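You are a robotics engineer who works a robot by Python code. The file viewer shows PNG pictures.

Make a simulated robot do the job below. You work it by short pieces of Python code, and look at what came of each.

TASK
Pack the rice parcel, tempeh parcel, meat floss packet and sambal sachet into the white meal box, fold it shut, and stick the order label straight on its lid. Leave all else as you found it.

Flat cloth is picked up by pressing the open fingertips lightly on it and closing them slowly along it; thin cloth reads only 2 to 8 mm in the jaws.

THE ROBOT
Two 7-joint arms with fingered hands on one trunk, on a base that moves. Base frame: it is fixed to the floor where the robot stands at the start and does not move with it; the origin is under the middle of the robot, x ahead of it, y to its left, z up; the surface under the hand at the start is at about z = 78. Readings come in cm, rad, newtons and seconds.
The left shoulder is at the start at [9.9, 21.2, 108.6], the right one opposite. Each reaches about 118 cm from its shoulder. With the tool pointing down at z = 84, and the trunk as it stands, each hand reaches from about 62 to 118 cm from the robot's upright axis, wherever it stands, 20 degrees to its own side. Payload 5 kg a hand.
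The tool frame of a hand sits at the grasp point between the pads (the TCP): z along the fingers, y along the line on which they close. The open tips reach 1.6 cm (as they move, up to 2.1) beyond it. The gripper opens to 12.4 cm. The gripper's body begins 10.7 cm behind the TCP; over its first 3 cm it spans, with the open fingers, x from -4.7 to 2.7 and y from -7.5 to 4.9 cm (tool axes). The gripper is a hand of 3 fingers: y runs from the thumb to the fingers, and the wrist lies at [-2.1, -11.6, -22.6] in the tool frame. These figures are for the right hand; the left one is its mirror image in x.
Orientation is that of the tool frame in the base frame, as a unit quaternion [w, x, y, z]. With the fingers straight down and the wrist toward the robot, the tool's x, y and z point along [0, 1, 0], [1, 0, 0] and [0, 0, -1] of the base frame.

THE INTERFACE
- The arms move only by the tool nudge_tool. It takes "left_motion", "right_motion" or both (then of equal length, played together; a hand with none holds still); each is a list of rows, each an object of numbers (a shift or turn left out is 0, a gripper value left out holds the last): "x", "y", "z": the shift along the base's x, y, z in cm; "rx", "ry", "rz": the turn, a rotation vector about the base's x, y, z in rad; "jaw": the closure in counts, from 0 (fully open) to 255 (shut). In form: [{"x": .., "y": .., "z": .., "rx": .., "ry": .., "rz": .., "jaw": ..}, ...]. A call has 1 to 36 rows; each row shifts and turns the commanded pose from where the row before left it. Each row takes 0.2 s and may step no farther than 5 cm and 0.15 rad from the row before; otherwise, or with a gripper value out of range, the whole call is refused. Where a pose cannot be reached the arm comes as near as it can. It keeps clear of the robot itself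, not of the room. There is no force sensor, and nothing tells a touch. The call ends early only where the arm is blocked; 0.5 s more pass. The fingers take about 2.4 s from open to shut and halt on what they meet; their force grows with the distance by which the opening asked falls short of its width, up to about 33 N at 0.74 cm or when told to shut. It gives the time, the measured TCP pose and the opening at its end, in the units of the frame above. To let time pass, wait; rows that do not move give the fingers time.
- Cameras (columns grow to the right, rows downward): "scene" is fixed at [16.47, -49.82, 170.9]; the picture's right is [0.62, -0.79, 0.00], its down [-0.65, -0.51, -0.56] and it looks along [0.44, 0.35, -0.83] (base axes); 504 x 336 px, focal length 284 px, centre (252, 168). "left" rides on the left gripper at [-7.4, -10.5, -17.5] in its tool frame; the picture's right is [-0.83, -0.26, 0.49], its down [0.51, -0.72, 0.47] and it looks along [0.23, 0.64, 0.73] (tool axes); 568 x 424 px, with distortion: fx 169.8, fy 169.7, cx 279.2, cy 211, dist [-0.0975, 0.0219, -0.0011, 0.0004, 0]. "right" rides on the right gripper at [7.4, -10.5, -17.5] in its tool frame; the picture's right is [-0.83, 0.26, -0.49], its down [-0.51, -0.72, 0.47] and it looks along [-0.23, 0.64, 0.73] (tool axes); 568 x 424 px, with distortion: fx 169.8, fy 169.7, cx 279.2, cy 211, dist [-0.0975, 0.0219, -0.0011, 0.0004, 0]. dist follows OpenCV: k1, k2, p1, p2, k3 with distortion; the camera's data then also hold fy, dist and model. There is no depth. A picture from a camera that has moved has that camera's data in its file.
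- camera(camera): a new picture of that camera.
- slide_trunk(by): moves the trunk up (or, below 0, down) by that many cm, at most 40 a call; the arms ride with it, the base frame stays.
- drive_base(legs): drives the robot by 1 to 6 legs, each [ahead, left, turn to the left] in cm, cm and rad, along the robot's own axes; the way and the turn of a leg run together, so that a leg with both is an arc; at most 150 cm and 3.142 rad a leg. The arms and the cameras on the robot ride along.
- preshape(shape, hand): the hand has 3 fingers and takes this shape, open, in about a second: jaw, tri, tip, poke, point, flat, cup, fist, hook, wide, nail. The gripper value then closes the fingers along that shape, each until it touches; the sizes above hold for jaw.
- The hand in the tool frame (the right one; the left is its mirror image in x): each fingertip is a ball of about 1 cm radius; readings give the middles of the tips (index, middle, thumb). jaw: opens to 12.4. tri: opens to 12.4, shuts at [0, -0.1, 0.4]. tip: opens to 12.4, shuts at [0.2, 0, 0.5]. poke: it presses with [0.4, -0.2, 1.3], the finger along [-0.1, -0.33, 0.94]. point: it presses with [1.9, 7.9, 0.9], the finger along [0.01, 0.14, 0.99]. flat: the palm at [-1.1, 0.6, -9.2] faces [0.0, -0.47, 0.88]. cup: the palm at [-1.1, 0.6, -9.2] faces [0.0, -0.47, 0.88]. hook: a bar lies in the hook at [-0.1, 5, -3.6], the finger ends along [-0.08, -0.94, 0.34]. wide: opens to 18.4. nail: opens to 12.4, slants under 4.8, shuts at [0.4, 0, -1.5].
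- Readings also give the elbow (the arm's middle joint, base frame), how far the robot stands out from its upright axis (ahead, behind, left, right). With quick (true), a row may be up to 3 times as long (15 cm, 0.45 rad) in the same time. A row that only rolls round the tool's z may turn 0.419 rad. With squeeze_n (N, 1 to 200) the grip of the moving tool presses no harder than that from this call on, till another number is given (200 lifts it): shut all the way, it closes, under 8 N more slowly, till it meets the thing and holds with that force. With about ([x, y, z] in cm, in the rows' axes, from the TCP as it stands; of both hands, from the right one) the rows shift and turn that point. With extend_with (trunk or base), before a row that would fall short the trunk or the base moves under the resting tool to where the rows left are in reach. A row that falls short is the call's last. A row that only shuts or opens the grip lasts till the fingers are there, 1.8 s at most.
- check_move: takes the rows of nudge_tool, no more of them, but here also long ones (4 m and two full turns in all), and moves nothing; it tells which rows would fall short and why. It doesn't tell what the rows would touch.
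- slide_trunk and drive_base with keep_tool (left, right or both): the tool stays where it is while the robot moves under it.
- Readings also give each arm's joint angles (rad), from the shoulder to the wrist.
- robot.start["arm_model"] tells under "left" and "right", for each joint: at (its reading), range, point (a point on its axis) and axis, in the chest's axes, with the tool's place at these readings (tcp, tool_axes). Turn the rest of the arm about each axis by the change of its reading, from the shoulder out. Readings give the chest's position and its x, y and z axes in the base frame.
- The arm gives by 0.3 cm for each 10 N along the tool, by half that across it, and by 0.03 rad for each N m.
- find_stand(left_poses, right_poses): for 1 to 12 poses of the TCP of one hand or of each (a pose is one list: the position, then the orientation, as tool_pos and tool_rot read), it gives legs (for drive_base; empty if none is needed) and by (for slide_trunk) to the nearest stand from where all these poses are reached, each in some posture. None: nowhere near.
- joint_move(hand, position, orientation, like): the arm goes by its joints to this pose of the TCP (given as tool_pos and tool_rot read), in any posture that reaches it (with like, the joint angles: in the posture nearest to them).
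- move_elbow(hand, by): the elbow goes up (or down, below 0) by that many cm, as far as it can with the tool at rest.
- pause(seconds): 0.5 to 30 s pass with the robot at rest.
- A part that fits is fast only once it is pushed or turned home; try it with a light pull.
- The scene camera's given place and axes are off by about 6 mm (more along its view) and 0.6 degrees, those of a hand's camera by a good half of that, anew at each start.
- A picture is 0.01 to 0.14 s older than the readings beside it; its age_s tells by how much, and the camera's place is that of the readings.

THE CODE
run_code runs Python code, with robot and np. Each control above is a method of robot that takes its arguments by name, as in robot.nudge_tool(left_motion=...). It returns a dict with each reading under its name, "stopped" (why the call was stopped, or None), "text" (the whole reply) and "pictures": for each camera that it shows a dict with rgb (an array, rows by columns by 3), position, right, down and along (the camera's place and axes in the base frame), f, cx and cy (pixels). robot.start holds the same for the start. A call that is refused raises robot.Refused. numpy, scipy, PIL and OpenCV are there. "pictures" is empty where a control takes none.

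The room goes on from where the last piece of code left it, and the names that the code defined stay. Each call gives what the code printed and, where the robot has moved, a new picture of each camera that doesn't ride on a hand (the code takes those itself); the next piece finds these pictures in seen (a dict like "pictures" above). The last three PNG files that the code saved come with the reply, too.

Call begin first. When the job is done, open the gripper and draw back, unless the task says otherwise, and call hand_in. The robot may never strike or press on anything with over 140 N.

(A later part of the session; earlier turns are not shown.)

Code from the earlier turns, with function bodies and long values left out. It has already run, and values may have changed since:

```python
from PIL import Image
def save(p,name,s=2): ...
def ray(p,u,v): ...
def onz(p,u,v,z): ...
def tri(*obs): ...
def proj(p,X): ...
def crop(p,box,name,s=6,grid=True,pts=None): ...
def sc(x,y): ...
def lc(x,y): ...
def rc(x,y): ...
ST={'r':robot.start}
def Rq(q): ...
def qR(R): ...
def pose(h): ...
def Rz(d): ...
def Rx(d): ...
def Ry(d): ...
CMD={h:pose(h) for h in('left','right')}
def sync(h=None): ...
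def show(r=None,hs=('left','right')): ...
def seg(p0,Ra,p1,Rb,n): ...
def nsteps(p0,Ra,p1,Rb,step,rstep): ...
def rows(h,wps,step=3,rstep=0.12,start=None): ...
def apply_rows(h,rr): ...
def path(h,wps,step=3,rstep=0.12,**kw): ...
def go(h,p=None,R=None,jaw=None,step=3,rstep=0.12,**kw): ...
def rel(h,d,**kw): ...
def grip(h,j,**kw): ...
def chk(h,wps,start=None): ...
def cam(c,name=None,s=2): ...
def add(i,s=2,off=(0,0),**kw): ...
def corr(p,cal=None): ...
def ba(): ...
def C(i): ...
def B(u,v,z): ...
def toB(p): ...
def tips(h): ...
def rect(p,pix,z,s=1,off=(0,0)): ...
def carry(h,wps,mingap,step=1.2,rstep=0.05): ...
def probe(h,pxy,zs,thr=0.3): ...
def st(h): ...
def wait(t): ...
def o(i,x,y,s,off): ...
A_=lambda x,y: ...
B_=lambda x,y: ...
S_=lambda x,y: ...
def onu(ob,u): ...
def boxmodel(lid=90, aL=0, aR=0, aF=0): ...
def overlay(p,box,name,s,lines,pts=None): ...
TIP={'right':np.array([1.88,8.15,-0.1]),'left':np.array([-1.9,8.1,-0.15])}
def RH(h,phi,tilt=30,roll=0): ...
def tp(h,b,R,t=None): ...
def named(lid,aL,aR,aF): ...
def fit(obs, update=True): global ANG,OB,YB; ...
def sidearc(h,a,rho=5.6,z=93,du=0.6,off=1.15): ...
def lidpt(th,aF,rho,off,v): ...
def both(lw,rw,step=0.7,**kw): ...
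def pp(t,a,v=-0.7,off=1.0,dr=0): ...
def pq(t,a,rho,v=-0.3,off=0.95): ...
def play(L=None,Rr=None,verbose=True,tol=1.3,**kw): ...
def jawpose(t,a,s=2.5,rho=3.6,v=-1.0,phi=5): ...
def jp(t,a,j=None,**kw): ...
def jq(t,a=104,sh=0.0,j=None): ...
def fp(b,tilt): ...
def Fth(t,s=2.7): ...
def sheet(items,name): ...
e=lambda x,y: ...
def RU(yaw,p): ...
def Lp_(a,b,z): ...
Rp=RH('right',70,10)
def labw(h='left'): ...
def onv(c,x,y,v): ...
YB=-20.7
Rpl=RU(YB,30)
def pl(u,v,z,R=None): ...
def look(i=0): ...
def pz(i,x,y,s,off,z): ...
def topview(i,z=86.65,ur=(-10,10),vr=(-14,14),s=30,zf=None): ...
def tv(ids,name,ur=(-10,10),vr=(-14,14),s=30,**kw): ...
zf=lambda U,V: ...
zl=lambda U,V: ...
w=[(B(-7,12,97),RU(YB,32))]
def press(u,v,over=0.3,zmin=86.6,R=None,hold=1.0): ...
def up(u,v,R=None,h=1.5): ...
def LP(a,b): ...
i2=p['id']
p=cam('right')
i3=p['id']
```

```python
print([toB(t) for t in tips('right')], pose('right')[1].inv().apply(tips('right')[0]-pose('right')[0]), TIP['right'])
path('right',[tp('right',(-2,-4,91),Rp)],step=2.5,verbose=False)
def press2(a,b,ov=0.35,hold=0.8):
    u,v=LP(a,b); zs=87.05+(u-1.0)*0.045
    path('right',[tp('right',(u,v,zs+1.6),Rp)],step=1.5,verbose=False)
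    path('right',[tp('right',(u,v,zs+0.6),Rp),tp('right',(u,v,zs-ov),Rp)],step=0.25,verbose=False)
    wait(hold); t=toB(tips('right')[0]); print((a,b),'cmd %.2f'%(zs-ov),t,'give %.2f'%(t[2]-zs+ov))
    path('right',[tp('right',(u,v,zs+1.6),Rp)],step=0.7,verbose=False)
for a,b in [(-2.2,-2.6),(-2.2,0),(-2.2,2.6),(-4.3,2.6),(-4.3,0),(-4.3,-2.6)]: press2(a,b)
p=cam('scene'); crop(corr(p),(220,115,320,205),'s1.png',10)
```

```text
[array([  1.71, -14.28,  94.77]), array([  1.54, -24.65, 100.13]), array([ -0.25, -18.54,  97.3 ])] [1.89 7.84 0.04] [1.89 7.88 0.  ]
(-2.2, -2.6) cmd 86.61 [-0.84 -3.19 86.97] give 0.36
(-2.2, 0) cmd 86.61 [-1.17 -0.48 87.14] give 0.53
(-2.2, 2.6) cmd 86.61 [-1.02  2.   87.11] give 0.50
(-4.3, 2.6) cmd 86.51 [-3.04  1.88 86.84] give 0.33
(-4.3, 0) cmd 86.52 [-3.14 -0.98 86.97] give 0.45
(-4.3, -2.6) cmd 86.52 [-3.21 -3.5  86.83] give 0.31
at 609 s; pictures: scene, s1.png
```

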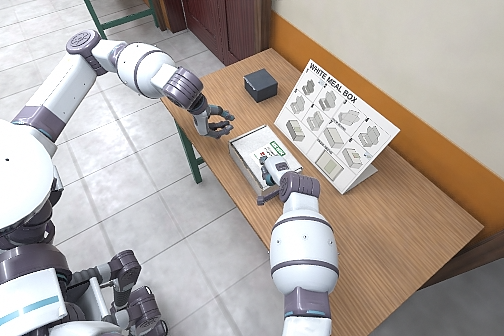

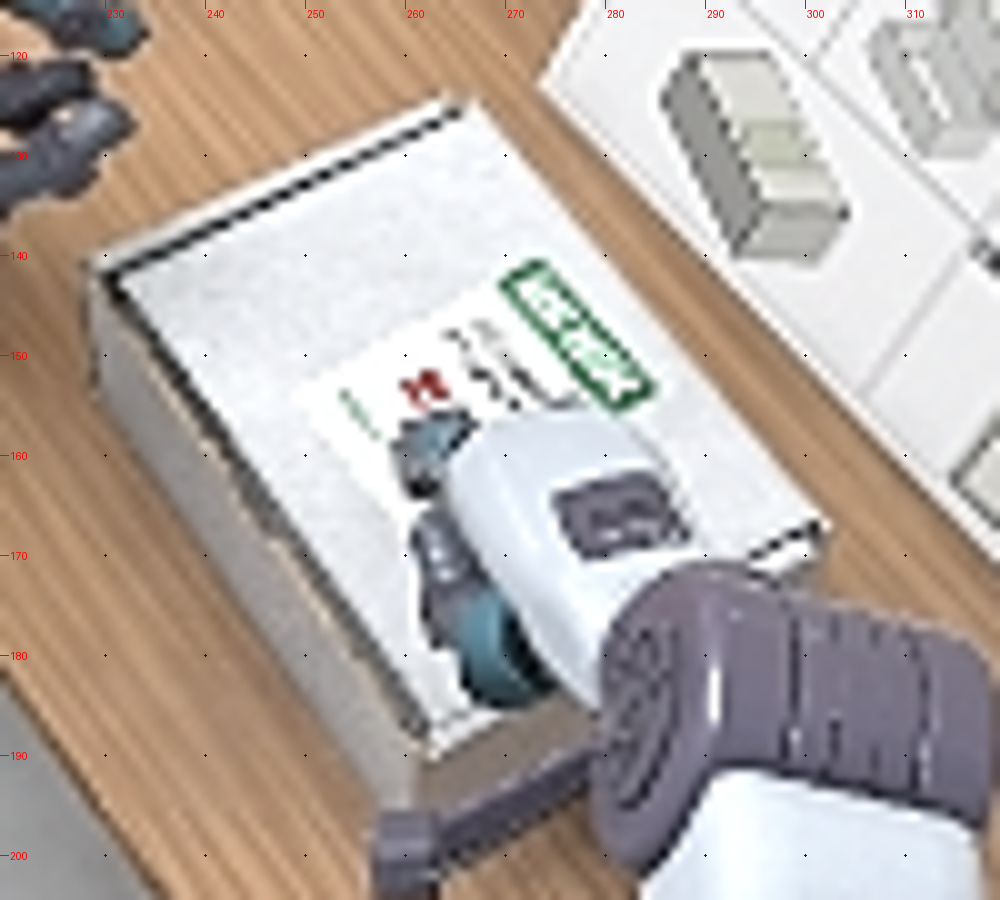

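```python
for a,b in [(2.2,-2.6),(2.2,0),(2.2,2.6),(4.3,2.6),(4.3,0),(4.3,-2.6)]: press2(a,b,ov=0.35,hold=0.7)
press2(0,0,ov=0.55,hold=2.5)
path('right',[tp('right',(1.2,-2,93),Rp),tp('right',(-2,-20,97),Rp)],step=2.5); wait(1.0)
p=cam('scene'); i2=p['id']; crop(corr(p),(220,115,320,205),'s1.png',10)
p=cam('right'); i3=p['id']; print(i2,i3)
crop(corr(p),(170,110,320,260),'r1.png',7)
tv([182,i2],'t.png',ur=(-9,10),vr=(-14,14),s=30,zf=zl)
```

```text
(2.2, -2.6) cmd 86.81 [ 3.31 -3.25 87.22] give 0.41
(2.2, 0) cmd 86.81 [ 3.33 -0.57 87.21] give 0.40
(2.2, 2.6) cmd 86.80 [ 3.05  2.08 87.18] give 0.38
(4.3, 2.6) cmd 86.90 [ 5.14  2.05 87.21] give 0.31
(4.3, 0) cmd 86.90 [ 5.4  -0.51 87.23] give 0.33
(4.3, -2.6) cmd 86.91 [ 5.63 -3.08 87.21] give 0.30
(0, 0) cmd 86.51 [ 1.1  -0.69 87.01] give 0.50
right [ 54.79 -40.04  95.8 ] err [-0.12  0.09  0.17] rerr [-0.    0.26 -0.14] gap 0.0 point j [ 2.37  1.13 -1.65  1.74  2.15 -0.96 -0.7 ] elb [  3.61 -62.55 112.79]
188 189
at 649 s; pictures: scene, s1.png, r1.png, t.png
```

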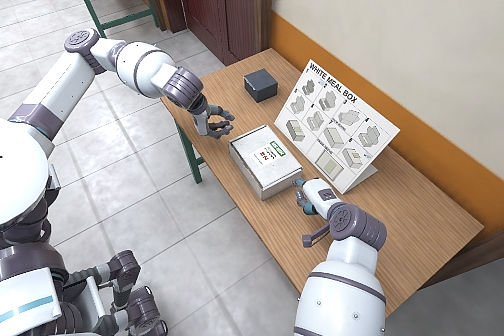

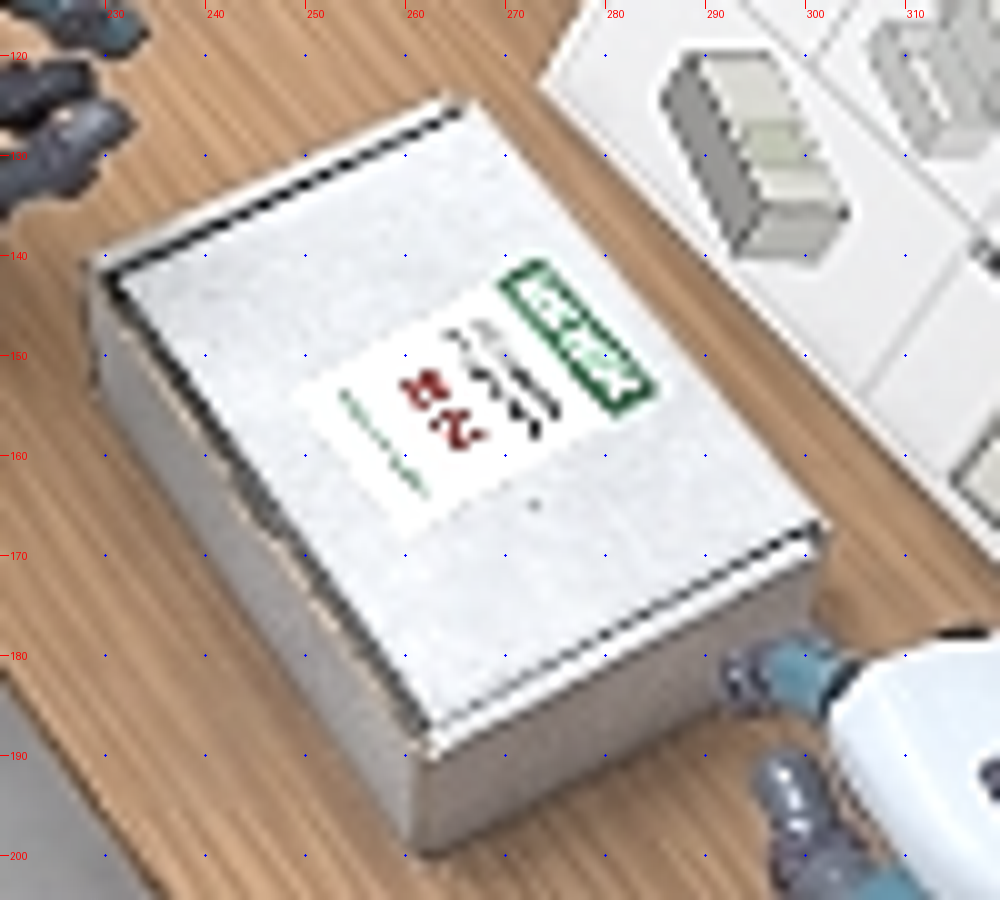

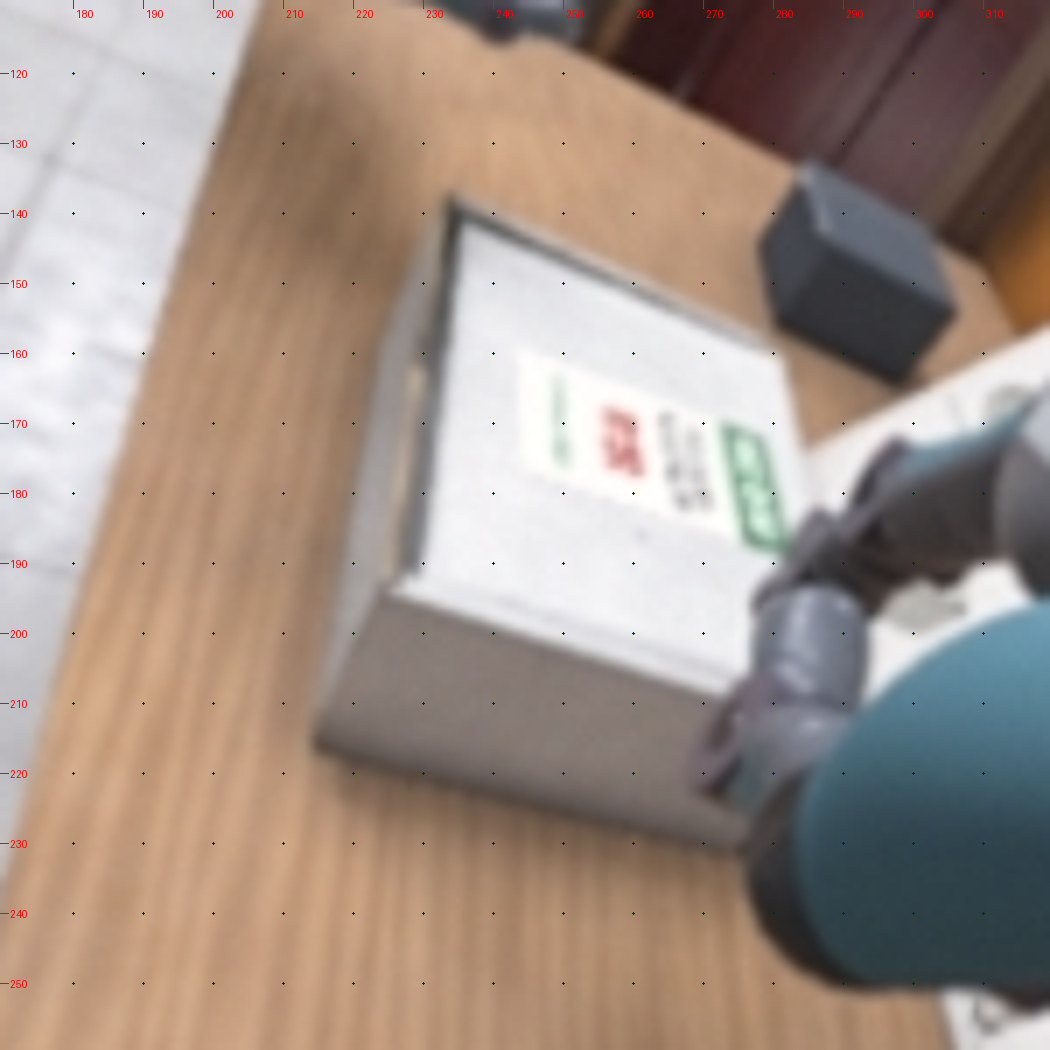

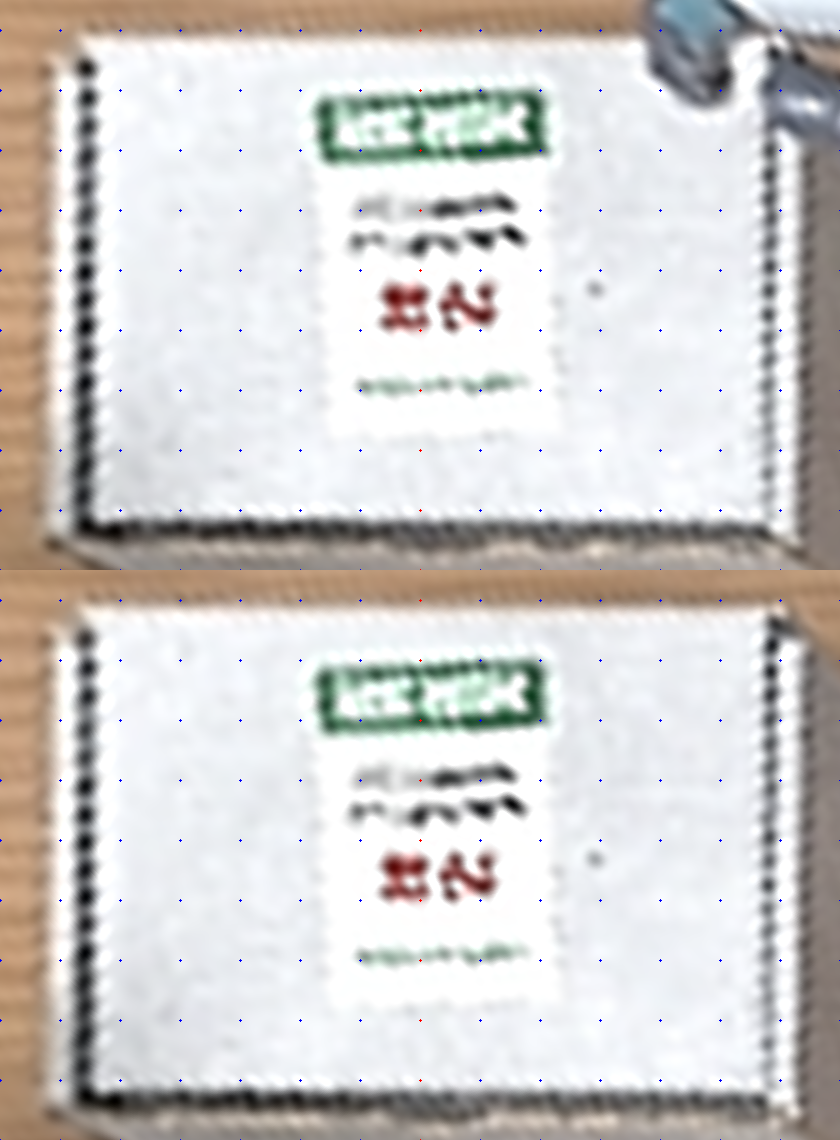

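```python
wl=[(B(-7,20,104),RU(YB,25)),(B(-10,32,108),RU(YB,15))]
print(chk('left',wl)['text'][:60]); path('left',wl,step=3)
wr=[tp('right',(-4,-26,104),Rp),tp('right',(-8,-34,108),RH('right',50,20))]
print(chk('right',wr)['text'][:60]); path('right',wr,step=3)
grip('left',0,squeeze_n=200)
ST['r']=robot.preshape(shape='jaw',hand='right'); sync('right'); grip('right',0)
wait(8); show()
p=cam('scene'); i4=p['id']
a=robot.start['pictures']['scene']['rgb']; b=p['rgb']
Image.fromarray(np.concatenate([a[30:330,140:500],b[30:330,140:500]],1)).resize((1440,600),Image.BICUBIC).save('cmp.png')
tv([188,i4],'t.png',ur=(-9,10),vr=(-14,14),s=30,zf=zl)
```

```text
every row is in reach
left fingertips at the last pose, as now bent (base frame): [[69.8, 19.3, 106.6], [69.0, 17.0, 106.7], [70.1, 18.3, 109.4]]
every row is in reach
left fingertips at the last pose, as n
left [ 69.13  18.46 108.29] err [-0.25 -0.03  0.29] rerr [-0.19  0.16  0.11] gap 0.74 jaw j [ 2.34  1.3  -1.32  2.23  1.33 -1.42 -2.26] elb [ 35.24  62.63 112.13]
every row is in reach
right fingertips at the last pose, as now bent (base frame): [[47.7, -44.1, 108.0], [40.2, -52.1, 111.5], [43.2, -46.2, 109.7]]
every row is in reach
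right fingertips at the last pose, as 
right [ 41.97 -49.35 105.15] err [-0.42 -0.12 -0.15] rerr [0.27 0.21 0.03] gap 0.0 point j [ 2.42  1.54 -1.51  1.97  2.09 -0.91 -0.46] elb [-15.94 -62.81 111.08]
left [ 69.19  18.59 108.1 ] err [-0.19  0.1   0.1 ] rerr [-0.19  0.16  0.11] gap 11.79 jaw j [ 2.33  1.3  -1.33  2.23  1.32 -1.41 -2.25] elb [ 35.2   62.84 112.77]
right [ 42.04 -49.27 105.36] err [0.09 0.08 0.21] rerr [-0.03 -0.09 -0.17] gap 11.63 jaw j [ 2.42  1.54 -1.51  1.97  2.09 -0.91 -0.45] elb [-15.8  -62.95 110.71]
left [ 69.19  18.59 108.1 ] err [-0.19  0.1   0.1 ] rerr [-0.19  0.16  0.11] gap 11.78 jaw j [ 2.33  1.3  -1.33  2.23  1.32 -1.41 -2.25] elb [ 35.2   62.84 112.77]
right [ 42.03 -49.27 105.36] err [0.08 0.08 0.21] rerr [-0.03 -0.09 -0.17] gap 11.63 jaw j [ 2.42  1.54 -1.51  1.97  2.09 -0.91 -0.45] elb [-15.8  -62.95 110.71]
at 668 s; pictures: scene, cmp.png, t.png
```

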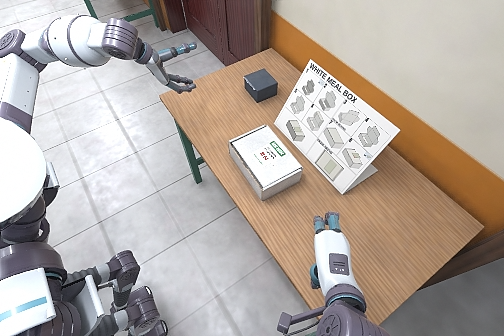

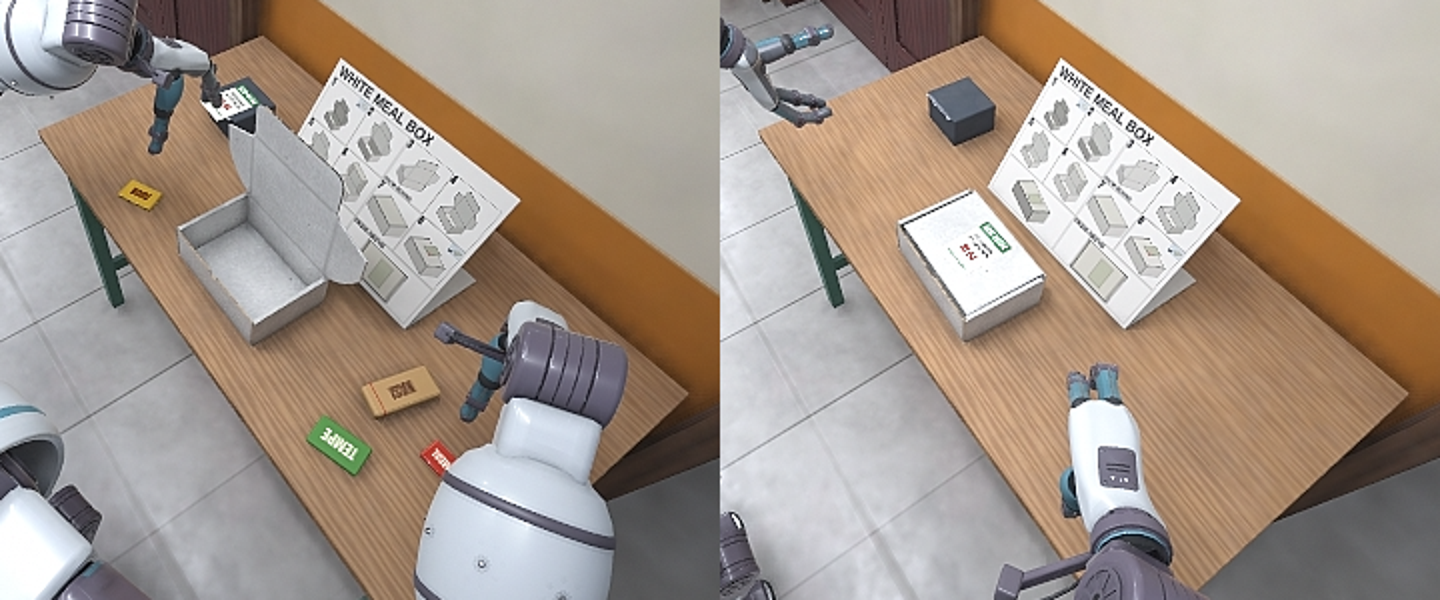

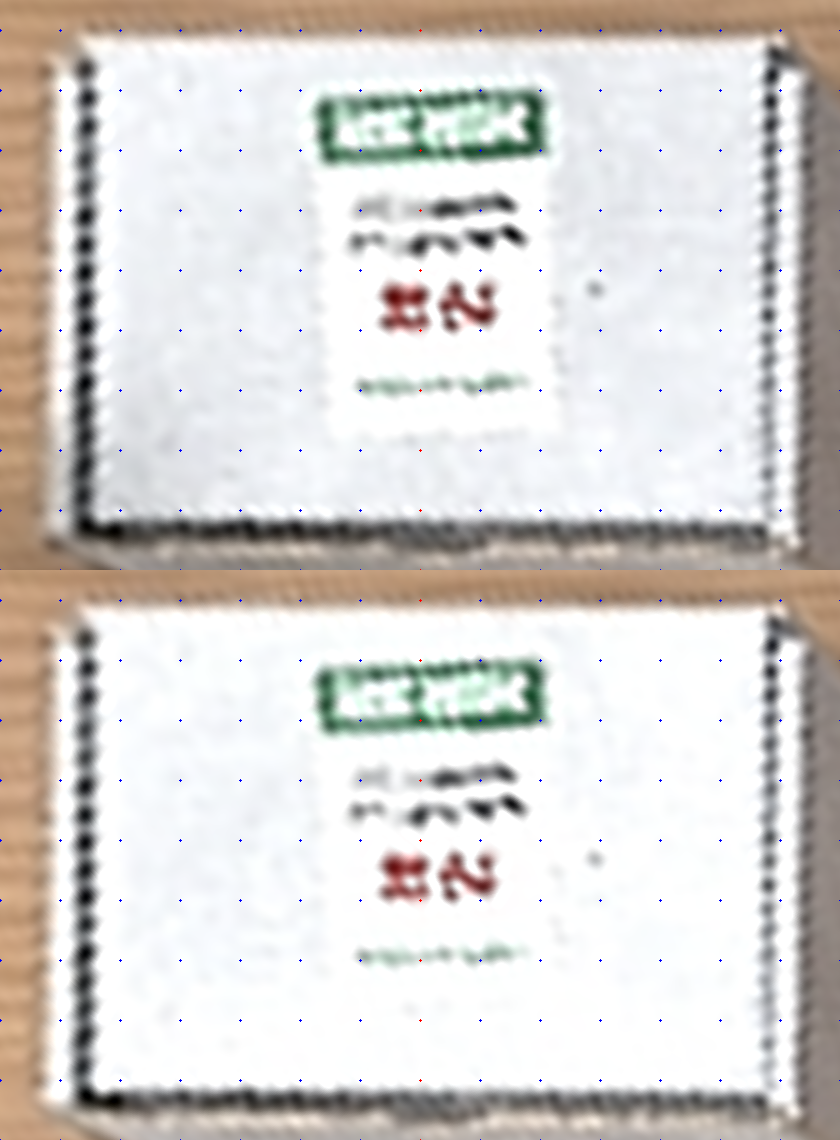

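Request:
hand_in()

```text
Handed in.
```

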